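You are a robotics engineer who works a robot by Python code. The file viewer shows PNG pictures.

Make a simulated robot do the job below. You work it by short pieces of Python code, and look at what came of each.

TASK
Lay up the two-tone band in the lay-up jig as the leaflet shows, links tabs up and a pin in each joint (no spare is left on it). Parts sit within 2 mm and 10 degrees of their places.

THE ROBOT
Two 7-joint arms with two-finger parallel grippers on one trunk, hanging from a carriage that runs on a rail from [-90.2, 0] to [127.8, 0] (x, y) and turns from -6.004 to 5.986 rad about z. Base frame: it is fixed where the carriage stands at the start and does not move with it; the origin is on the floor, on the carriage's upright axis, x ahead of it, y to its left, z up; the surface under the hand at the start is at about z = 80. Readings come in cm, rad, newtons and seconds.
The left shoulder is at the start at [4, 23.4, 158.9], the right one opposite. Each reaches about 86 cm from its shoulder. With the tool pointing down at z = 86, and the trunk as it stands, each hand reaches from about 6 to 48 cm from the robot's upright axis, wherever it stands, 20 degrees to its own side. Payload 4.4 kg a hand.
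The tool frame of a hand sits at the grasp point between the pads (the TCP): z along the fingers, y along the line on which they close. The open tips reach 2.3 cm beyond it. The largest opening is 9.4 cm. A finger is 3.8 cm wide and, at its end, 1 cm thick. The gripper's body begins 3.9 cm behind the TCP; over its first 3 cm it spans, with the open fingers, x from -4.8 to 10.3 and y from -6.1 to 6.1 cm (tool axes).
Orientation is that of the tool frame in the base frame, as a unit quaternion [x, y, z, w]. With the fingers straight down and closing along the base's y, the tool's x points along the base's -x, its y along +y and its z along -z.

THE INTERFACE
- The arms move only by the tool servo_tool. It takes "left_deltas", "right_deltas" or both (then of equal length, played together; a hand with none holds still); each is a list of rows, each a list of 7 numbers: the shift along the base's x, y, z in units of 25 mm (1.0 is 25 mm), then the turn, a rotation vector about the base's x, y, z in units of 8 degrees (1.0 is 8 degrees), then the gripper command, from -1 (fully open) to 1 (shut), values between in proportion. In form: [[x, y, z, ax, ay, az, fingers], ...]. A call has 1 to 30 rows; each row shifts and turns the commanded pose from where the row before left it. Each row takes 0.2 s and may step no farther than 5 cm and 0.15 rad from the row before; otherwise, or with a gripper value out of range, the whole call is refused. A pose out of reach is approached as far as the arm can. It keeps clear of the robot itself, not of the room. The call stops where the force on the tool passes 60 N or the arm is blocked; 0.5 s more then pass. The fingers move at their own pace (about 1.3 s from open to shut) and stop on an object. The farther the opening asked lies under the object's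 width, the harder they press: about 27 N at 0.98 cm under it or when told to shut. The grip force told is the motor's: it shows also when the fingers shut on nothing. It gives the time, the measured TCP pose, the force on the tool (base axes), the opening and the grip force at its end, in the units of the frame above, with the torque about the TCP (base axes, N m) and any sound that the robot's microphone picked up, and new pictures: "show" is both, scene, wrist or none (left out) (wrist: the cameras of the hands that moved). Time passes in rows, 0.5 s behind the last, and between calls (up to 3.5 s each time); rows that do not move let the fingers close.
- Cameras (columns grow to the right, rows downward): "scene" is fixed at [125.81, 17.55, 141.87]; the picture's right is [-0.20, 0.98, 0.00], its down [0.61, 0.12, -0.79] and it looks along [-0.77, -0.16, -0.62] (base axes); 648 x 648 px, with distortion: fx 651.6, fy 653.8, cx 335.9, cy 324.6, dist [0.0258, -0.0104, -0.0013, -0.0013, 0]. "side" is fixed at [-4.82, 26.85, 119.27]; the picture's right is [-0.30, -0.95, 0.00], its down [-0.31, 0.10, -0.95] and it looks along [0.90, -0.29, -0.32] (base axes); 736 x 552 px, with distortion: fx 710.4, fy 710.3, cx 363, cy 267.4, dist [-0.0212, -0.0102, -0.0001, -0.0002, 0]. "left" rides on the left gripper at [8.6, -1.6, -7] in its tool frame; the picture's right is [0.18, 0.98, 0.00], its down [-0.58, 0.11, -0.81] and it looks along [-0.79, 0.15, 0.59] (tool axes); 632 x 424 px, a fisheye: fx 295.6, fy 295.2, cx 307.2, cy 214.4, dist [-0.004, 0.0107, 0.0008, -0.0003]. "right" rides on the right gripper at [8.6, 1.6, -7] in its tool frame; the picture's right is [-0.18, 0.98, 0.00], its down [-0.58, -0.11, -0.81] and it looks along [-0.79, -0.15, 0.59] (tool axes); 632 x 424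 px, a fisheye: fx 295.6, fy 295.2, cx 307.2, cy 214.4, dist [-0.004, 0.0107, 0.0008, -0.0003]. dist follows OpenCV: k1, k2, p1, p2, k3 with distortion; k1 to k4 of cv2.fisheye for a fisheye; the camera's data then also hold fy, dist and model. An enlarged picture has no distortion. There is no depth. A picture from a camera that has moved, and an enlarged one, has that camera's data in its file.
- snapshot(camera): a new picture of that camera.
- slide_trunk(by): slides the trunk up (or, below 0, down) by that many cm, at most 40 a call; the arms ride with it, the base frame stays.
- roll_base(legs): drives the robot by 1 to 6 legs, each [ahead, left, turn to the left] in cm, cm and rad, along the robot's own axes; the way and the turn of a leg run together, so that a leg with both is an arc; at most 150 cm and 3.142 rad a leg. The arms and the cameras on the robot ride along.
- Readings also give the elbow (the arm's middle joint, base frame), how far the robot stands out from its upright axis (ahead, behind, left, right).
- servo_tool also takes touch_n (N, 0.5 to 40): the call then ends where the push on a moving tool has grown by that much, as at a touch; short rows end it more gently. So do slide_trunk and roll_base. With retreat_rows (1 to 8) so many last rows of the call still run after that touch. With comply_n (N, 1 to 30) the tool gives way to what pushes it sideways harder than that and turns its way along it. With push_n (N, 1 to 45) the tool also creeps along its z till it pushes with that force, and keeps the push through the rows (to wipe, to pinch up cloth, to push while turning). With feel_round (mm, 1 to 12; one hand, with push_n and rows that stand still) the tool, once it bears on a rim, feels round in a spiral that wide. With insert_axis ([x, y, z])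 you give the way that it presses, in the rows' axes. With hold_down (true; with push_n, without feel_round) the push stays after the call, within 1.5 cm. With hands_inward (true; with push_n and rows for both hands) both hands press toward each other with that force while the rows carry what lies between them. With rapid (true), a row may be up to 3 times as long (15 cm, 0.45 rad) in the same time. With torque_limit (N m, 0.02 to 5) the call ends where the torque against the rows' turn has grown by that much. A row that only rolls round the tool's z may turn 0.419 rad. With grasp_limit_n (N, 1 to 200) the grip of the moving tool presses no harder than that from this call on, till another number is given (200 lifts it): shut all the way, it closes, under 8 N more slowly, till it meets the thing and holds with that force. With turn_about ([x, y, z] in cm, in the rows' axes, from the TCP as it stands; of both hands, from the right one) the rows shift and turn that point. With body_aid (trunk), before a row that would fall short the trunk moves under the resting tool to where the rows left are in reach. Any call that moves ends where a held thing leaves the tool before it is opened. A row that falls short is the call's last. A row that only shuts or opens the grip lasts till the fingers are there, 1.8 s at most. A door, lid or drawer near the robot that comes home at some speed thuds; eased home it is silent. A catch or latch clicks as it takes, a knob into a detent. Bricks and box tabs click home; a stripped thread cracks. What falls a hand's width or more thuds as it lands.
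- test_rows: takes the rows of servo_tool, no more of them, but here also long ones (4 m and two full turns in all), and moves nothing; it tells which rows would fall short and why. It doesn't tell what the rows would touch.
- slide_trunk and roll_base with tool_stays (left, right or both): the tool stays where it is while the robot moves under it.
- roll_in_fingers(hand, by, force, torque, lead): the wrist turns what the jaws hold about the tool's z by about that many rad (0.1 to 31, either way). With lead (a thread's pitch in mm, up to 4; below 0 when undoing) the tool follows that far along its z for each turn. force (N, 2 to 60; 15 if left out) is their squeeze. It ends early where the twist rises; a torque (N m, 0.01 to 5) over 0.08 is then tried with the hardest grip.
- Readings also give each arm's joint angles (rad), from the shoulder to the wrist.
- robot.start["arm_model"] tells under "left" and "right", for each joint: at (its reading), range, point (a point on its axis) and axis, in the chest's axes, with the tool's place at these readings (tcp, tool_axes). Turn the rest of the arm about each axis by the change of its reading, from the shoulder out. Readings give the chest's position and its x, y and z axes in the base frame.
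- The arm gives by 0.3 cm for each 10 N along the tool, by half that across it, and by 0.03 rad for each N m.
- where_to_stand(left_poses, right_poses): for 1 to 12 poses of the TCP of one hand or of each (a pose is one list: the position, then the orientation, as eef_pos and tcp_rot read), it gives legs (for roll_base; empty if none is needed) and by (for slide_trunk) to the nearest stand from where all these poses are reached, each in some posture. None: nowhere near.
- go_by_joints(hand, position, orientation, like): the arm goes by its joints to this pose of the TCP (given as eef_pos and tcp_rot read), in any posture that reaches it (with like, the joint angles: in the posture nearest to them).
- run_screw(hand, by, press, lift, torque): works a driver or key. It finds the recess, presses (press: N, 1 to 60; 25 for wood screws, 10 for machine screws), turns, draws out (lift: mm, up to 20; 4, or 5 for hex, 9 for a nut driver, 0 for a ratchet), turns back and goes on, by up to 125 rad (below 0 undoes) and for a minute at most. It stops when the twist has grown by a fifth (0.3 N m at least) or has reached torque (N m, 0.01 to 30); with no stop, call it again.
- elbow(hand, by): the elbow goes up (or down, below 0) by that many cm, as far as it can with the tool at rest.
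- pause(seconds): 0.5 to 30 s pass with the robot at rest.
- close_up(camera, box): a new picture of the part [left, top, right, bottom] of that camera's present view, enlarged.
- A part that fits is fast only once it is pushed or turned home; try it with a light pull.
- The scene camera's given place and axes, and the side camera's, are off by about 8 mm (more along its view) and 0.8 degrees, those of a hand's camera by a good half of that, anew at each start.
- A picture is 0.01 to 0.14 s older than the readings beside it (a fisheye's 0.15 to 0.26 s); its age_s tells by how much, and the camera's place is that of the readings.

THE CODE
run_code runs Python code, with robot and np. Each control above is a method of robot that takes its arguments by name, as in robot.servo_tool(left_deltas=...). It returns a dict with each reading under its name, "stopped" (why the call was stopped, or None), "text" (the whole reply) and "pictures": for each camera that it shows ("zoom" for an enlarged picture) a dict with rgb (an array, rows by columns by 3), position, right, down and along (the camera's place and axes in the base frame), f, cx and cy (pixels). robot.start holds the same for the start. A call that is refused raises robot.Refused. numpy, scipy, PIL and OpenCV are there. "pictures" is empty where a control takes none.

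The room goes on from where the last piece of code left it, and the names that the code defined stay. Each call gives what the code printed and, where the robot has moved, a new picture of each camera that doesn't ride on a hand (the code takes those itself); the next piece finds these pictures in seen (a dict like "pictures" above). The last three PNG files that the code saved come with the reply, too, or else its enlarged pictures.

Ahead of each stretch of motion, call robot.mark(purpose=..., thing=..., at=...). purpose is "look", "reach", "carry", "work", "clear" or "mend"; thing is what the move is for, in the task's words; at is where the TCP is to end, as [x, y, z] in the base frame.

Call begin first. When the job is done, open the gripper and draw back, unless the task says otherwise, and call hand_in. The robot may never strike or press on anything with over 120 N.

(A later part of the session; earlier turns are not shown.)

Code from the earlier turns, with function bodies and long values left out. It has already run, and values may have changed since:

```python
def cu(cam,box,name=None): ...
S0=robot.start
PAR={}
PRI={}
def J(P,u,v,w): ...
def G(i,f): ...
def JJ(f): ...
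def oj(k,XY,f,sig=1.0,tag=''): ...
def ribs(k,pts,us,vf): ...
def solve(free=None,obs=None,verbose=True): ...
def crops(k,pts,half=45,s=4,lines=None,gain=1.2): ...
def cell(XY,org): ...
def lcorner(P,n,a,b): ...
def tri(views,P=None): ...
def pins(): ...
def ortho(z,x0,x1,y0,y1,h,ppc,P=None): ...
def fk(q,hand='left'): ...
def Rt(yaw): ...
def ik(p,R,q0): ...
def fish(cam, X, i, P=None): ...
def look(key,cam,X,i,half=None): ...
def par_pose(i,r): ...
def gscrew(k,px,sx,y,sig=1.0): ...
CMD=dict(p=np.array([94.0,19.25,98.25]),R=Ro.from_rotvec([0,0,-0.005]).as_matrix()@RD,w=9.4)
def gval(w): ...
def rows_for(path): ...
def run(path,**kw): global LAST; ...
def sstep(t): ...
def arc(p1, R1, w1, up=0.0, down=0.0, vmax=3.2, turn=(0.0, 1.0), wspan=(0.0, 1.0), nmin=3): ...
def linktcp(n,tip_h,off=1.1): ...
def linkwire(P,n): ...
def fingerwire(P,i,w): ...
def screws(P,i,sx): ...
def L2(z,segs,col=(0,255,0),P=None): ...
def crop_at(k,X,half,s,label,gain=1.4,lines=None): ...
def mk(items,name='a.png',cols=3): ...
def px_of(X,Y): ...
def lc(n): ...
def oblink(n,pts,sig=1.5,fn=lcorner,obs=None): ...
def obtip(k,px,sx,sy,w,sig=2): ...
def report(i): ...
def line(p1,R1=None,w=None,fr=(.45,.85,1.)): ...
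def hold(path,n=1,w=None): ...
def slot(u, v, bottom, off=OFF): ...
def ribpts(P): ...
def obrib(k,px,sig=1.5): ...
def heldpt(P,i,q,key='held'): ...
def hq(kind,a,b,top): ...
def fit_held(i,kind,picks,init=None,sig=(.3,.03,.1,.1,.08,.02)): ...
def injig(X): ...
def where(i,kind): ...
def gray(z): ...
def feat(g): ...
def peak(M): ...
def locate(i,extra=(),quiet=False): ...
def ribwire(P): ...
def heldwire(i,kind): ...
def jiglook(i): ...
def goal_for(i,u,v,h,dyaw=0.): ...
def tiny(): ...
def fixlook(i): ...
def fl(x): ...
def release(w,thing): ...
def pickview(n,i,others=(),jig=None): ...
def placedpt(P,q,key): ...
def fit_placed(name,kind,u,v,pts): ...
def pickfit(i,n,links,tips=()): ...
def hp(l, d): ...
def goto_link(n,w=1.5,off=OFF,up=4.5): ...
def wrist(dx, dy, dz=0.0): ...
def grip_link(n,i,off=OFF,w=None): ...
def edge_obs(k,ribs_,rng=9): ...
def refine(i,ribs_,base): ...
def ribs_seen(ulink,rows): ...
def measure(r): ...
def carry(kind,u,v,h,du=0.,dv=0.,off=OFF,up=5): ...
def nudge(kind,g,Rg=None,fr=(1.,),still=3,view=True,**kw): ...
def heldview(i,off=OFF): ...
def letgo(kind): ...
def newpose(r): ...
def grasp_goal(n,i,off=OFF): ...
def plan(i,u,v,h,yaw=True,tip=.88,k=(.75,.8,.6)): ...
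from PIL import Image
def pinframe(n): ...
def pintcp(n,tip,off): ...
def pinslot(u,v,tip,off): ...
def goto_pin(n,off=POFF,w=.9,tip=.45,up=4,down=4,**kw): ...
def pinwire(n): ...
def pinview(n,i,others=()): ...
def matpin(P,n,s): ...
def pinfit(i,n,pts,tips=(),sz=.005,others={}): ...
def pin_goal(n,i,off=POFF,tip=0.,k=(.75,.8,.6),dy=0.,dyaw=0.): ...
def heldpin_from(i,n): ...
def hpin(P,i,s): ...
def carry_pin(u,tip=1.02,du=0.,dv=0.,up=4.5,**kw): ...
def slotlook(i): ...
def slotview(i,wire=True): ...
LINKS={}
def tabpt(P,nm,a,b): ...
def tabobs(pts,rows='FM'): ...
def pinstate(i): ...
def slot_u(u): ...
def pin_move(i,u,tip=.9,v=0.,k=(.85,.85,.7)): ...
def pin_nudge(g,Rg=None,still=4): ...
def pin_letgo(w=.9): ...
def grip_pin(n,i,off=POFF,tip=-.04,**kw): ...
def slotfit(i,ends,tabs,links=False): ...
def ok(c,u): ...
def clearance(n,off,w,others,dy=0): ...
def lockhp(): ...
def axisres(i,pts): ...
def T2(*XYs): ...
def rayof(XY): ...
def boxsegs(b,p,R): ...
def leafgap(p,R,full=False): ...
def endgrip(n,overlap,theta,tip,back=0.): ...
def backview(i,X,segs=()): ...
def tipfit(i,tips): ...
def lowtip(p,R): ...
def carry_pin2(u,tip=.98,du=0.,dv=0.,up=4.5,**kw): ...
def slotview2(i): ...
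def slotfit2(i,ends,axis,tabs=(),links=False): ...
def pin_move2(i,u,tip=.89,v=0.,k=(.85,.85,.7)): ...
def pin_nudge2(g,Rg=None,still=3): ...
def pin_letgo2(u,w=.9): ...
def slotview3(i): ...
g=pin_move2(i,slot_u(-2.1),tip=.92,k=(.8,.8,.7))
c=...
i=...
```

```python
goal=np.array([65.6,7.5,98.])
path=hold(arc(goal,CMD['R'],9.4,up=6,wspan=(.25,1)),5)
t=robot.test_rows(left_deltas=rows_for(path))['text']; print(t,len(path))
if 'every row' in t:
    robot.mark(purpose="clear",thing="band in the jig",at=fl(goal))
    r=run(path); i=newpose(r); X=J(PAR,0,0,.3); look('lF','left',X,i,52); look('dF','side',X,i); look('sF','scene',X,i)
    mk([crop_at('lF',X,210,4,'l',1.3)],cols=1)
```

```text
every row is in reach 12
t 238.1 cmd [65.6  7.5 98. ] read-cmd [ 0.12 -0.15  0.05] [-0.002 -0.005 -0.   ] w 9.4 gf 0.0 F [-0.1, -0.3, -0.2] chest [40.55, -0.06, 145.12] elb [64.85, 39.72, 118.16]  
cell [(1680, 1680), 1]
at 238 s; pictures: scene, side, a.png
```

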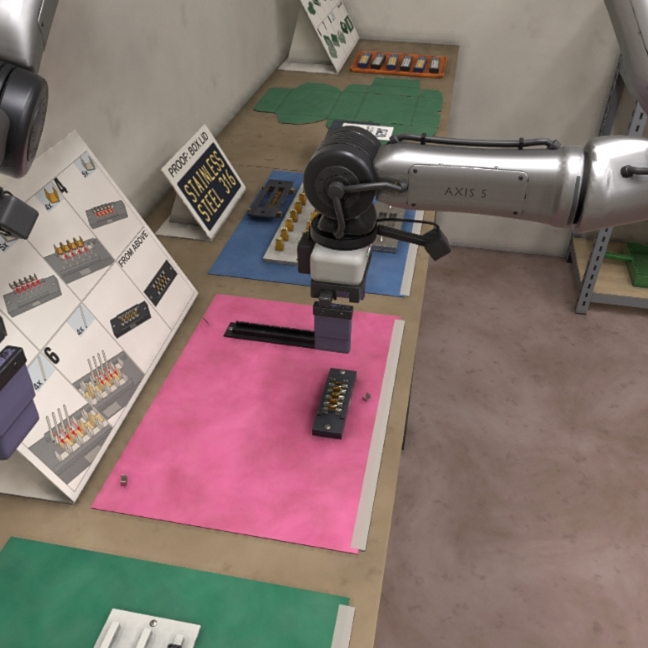

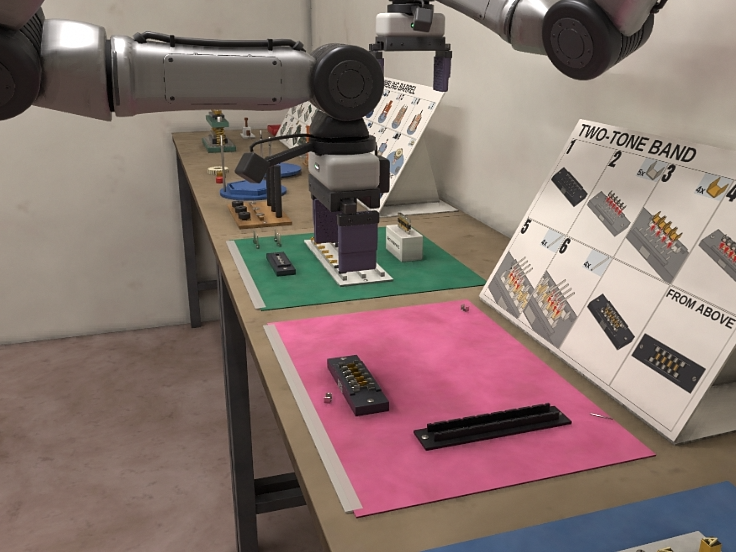

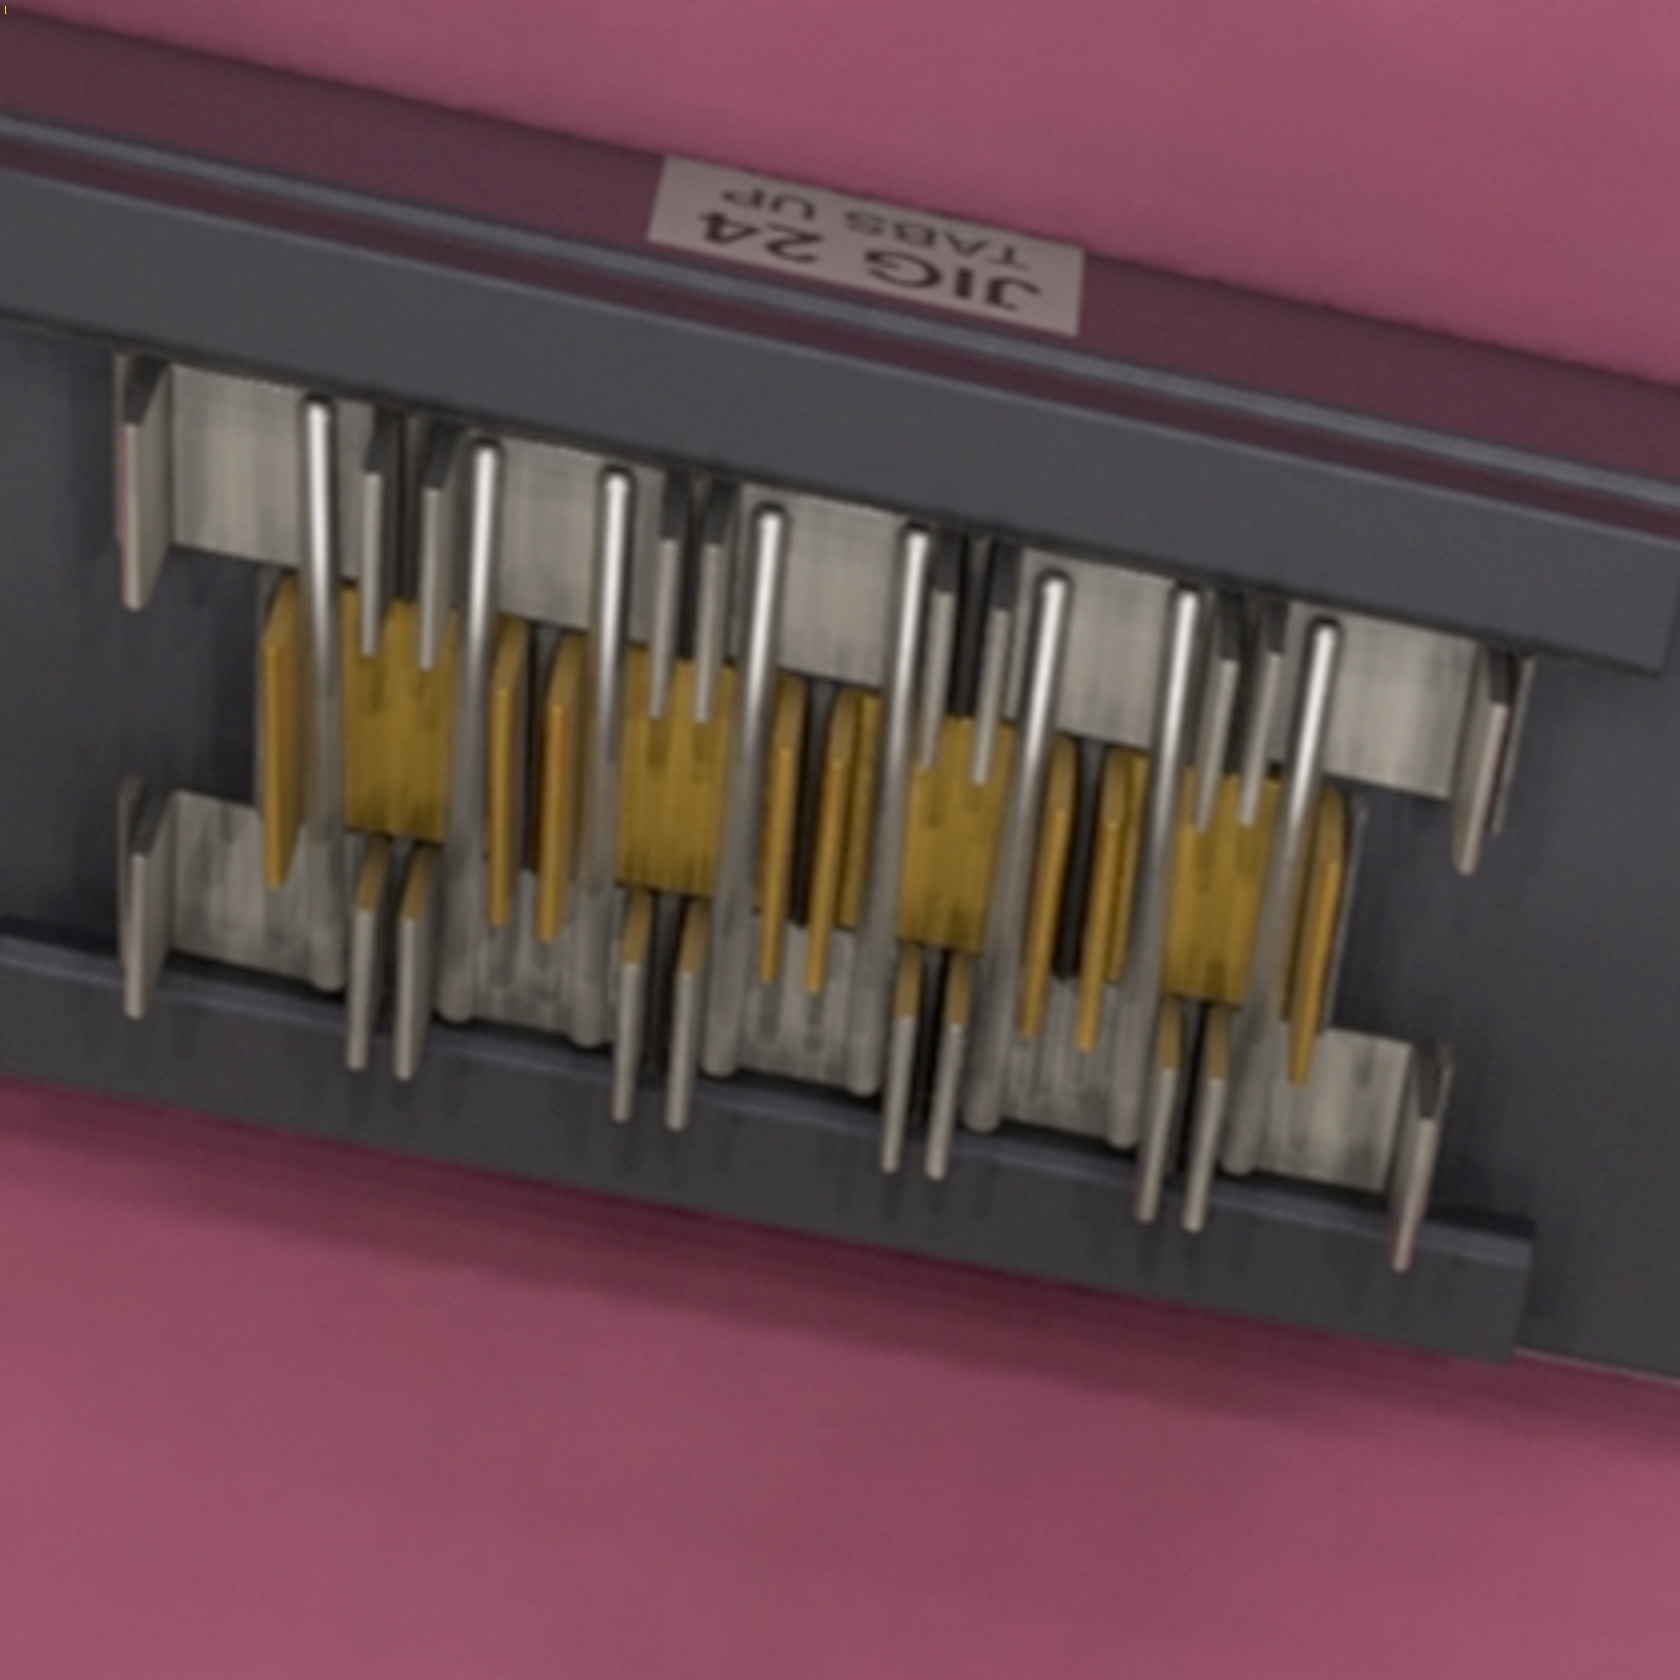

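```python
F=[((131,425),(132,605)),((373,474),(369,652)),((433,490),(426,666)),((668,541),(657,714)),((712,545),(701,719)),((944,594),(928,765)),((1000,611),(980,781)),((1227,661),(1203,826)),((1272,654),(1247,821)),((1498,706),(1466,869))]
M=[((274,645),(274,884)),((503,686),(499,923)),((556,706),(547,938)),((785,750),(769,979)),((836,762),(814,990)),((1059,808),(1028,1035)),((1112,823),(1086,1047)),((1331,862),(1299,1083))]
B=[((141,853),(135,1015)),((365,909),(356,1067)),((413,920),(403,1076)),((631,963),(621,1118)),((688,974),(676,1127)),((906,1016),(890,1168)),((955,1024),(935,1176)),((1169,1068),(1145,1218)),((1216,1079),(1193,1227)),((1428,1118),(1401,1267))]
obs=[]
for row,L,us in(('F',F,(-2.4,-1.2,0,1.2,2.4)),('M',M,(-1.8,-.6,.6,1.8)),('B',B,(-2.4,-1.2,0,1.2,2.4))):
    for j,pair in enumerate(L):
        nm='L%s%+.1f'%(row,us[j//2]); a=(-1,1)[j%2]
        for XY,b in zip(pair,(1,-1)):
            k,px=px_of(*XY); obs.append((k,px,lambda P,c=(nm,a,b):tabpt(P,*c),.6,'tab'))
solve(['dp_%d'%i],obs)
for nm in LINKS: PRI[nm]=(PAR[nm].copy(),np.array([.05,.05,.05,.02]))
solve(list(LINKS),obs)
for nm in LINKS:
    q=PAR[nm]; print(nm,'off mm',np.round(10*(q[:2]-[float(nm[2:]),{'F':.862,'M':0,'B':-.862}[nm[1]]]),1),'yaw deg %.1f'%np.degrees(q[2]))
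PE=[((317,399),(326,988)),((485,442),(455,1017)),((618,468),(588,1042)),((770,508),(719,1072)),((918,528),(862,1092)),((1055,573),(982,1127)),((1187,592),(1123,1142)),((1324,623),(1239,1170))]
for u,pe in zip(np.arange(-2.1,2.2,.6),PE):
    E=[]
    for XY in pe:
        t,d=rayof(XY); E.append(injig(t+d*(J(PAR,0,0,.19)[2]-t[2])/d[2]))
    c=(E[0]+E[1])/2; d=E[0]-E[1]; print('pin %+.1f'%u,'off mm',np.round(10*(c[:2]-[u,0]),1),'len %.2f'%np.linalg.norm(d),'yaw deg %.1f'%np.degrees(np.arctan2(d[0],d[1])))
def side_by(cam): return np.concatenate([S0['pictures'][cam]['rgb'],robot.snapshot(camera=cam)['pictures'][cam]['rgb']],1)
Image.fromarray(side_by('scene')).save('a.png'); Image.fromarray(side_by('side')).save('b.png')
z=cu('side',[500,110,736,287]); Image.fromarray(z['rgb']).resize((1472,1104),Image.LANCZOS).save('c.png')
```

```text
tab/lF 0.4
tab/lF 0.3
LF+2.4 off mm [-0.3  0.1] yaw deg -0.4
LF+1.2 off mm [ 0.1 -0.5] yaw deg 0.1
LF+0.0 off mm [-0.  -0.3] yaw deg 0.4
LF-1.2 off mm [ 0.3 -0.5] yaw deg -0.0
LF-2.4 off mm [ 0.1 -0.4] yaw deg 0.4
LM+1.8 off mm [ 0.1 -0.4] yaw deg 1.6
LM+0.6 off mm [-0.2 -0.4] yaw deg -0.1
LM-0.6 off mm [-0.  -0.4] yaw deg 1.0
LM-1.8 off mm [-0.  -0.3] yaw deg 1.6
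LB+2.4 off mm [ 0.3 -0.1] yaw deg 0.6
LB+1.2 off mm [ 0.2 -0.1] yaw deg -0.3
LB+0.0 off mm [ 0.3 -0.2] yaw deg 0.3
LB-1.2 off mm [ 0.  -0.3] yaw deg -0.0
LB-2.4 off mm [ 0.2 -0.1] yaw deg -2.2
pin -2.1 off mm [-0.6 -0.2] len 2.37 yaw deg -2.2
pin -1.5 off mm [-0.1 -0.4] len 2.36 yaw deg 0.6
pin -0.9 off mm [-0.3 -0.3] len 2.36 yaw deg -0.6
pin -0.3 off mm [-0.  -0.5] len 2.35 yaw deg 0.4
pin +0.3 off mm [ 0.5 -0.1] len 2.36 yaw deg -0.5
pin +0.9 off mm [ 0.3 -0.7] len 2.35 yaw deg 0.2
pin +1.5 off mm [ 0.5 -0.2] len 2.33 yaw deg -2.0
pin +2.1 off mm [ 0.3 -0.3] len 2.35 yaw deg -0.8
at 238 s; pictures: a.png, b.png, c.png
```

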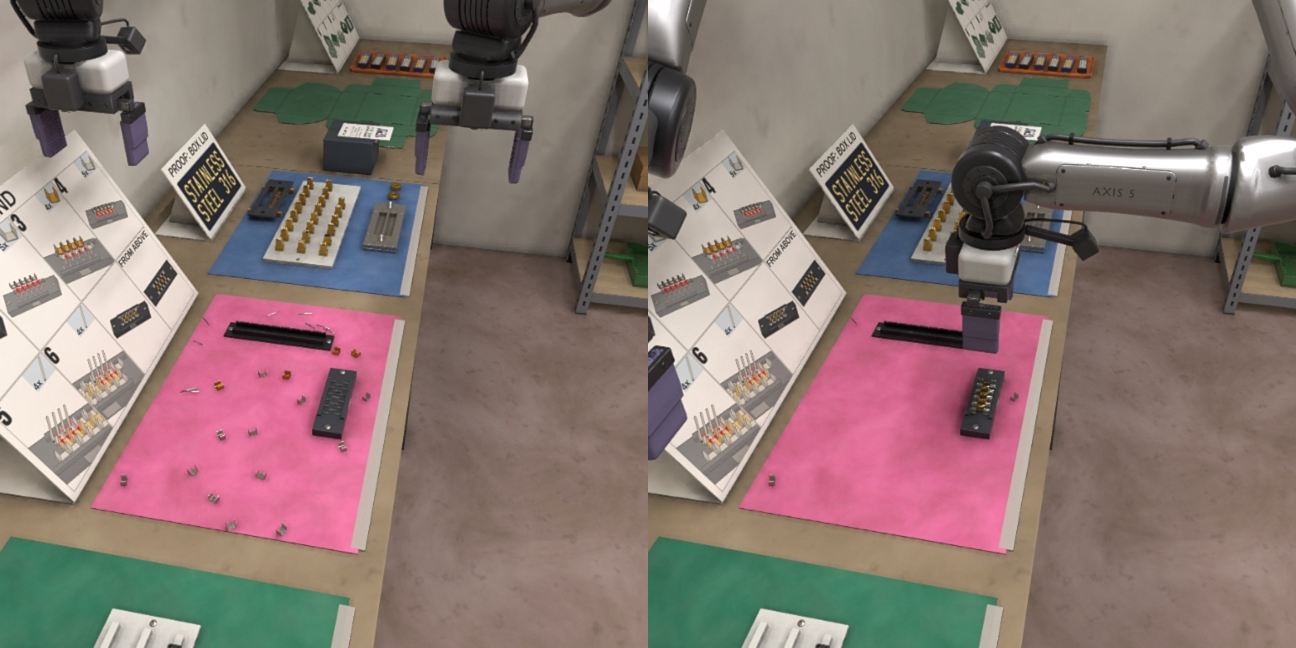

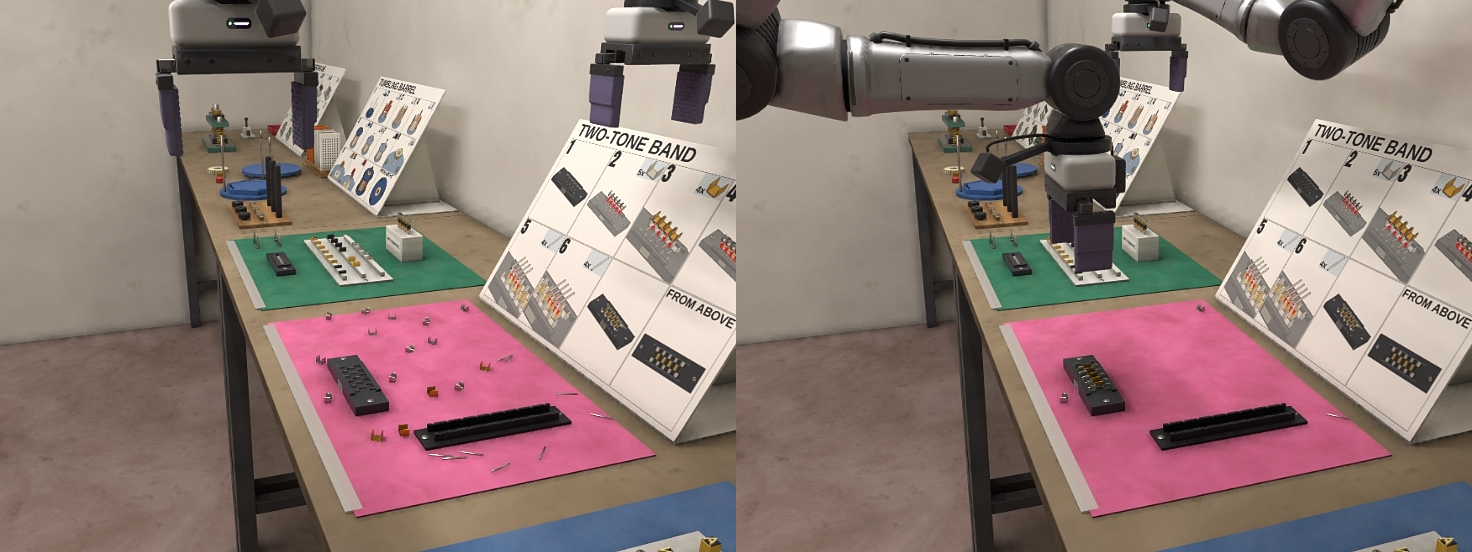

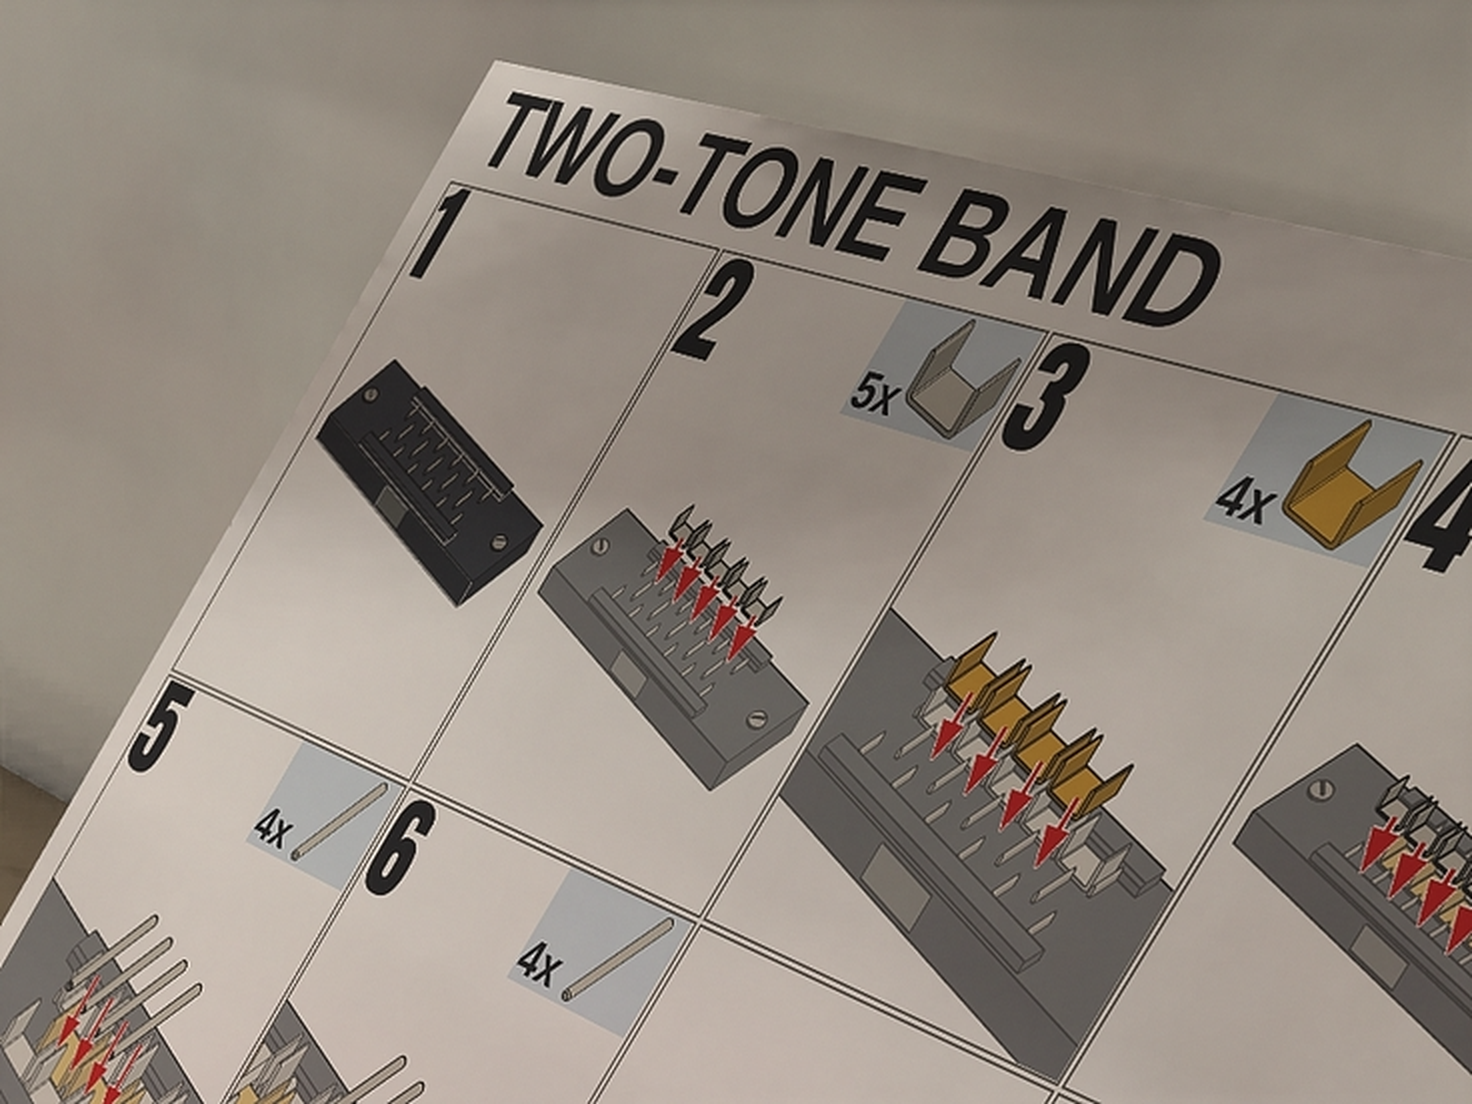

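Request:
hand_in()

```text
Handed in.
```

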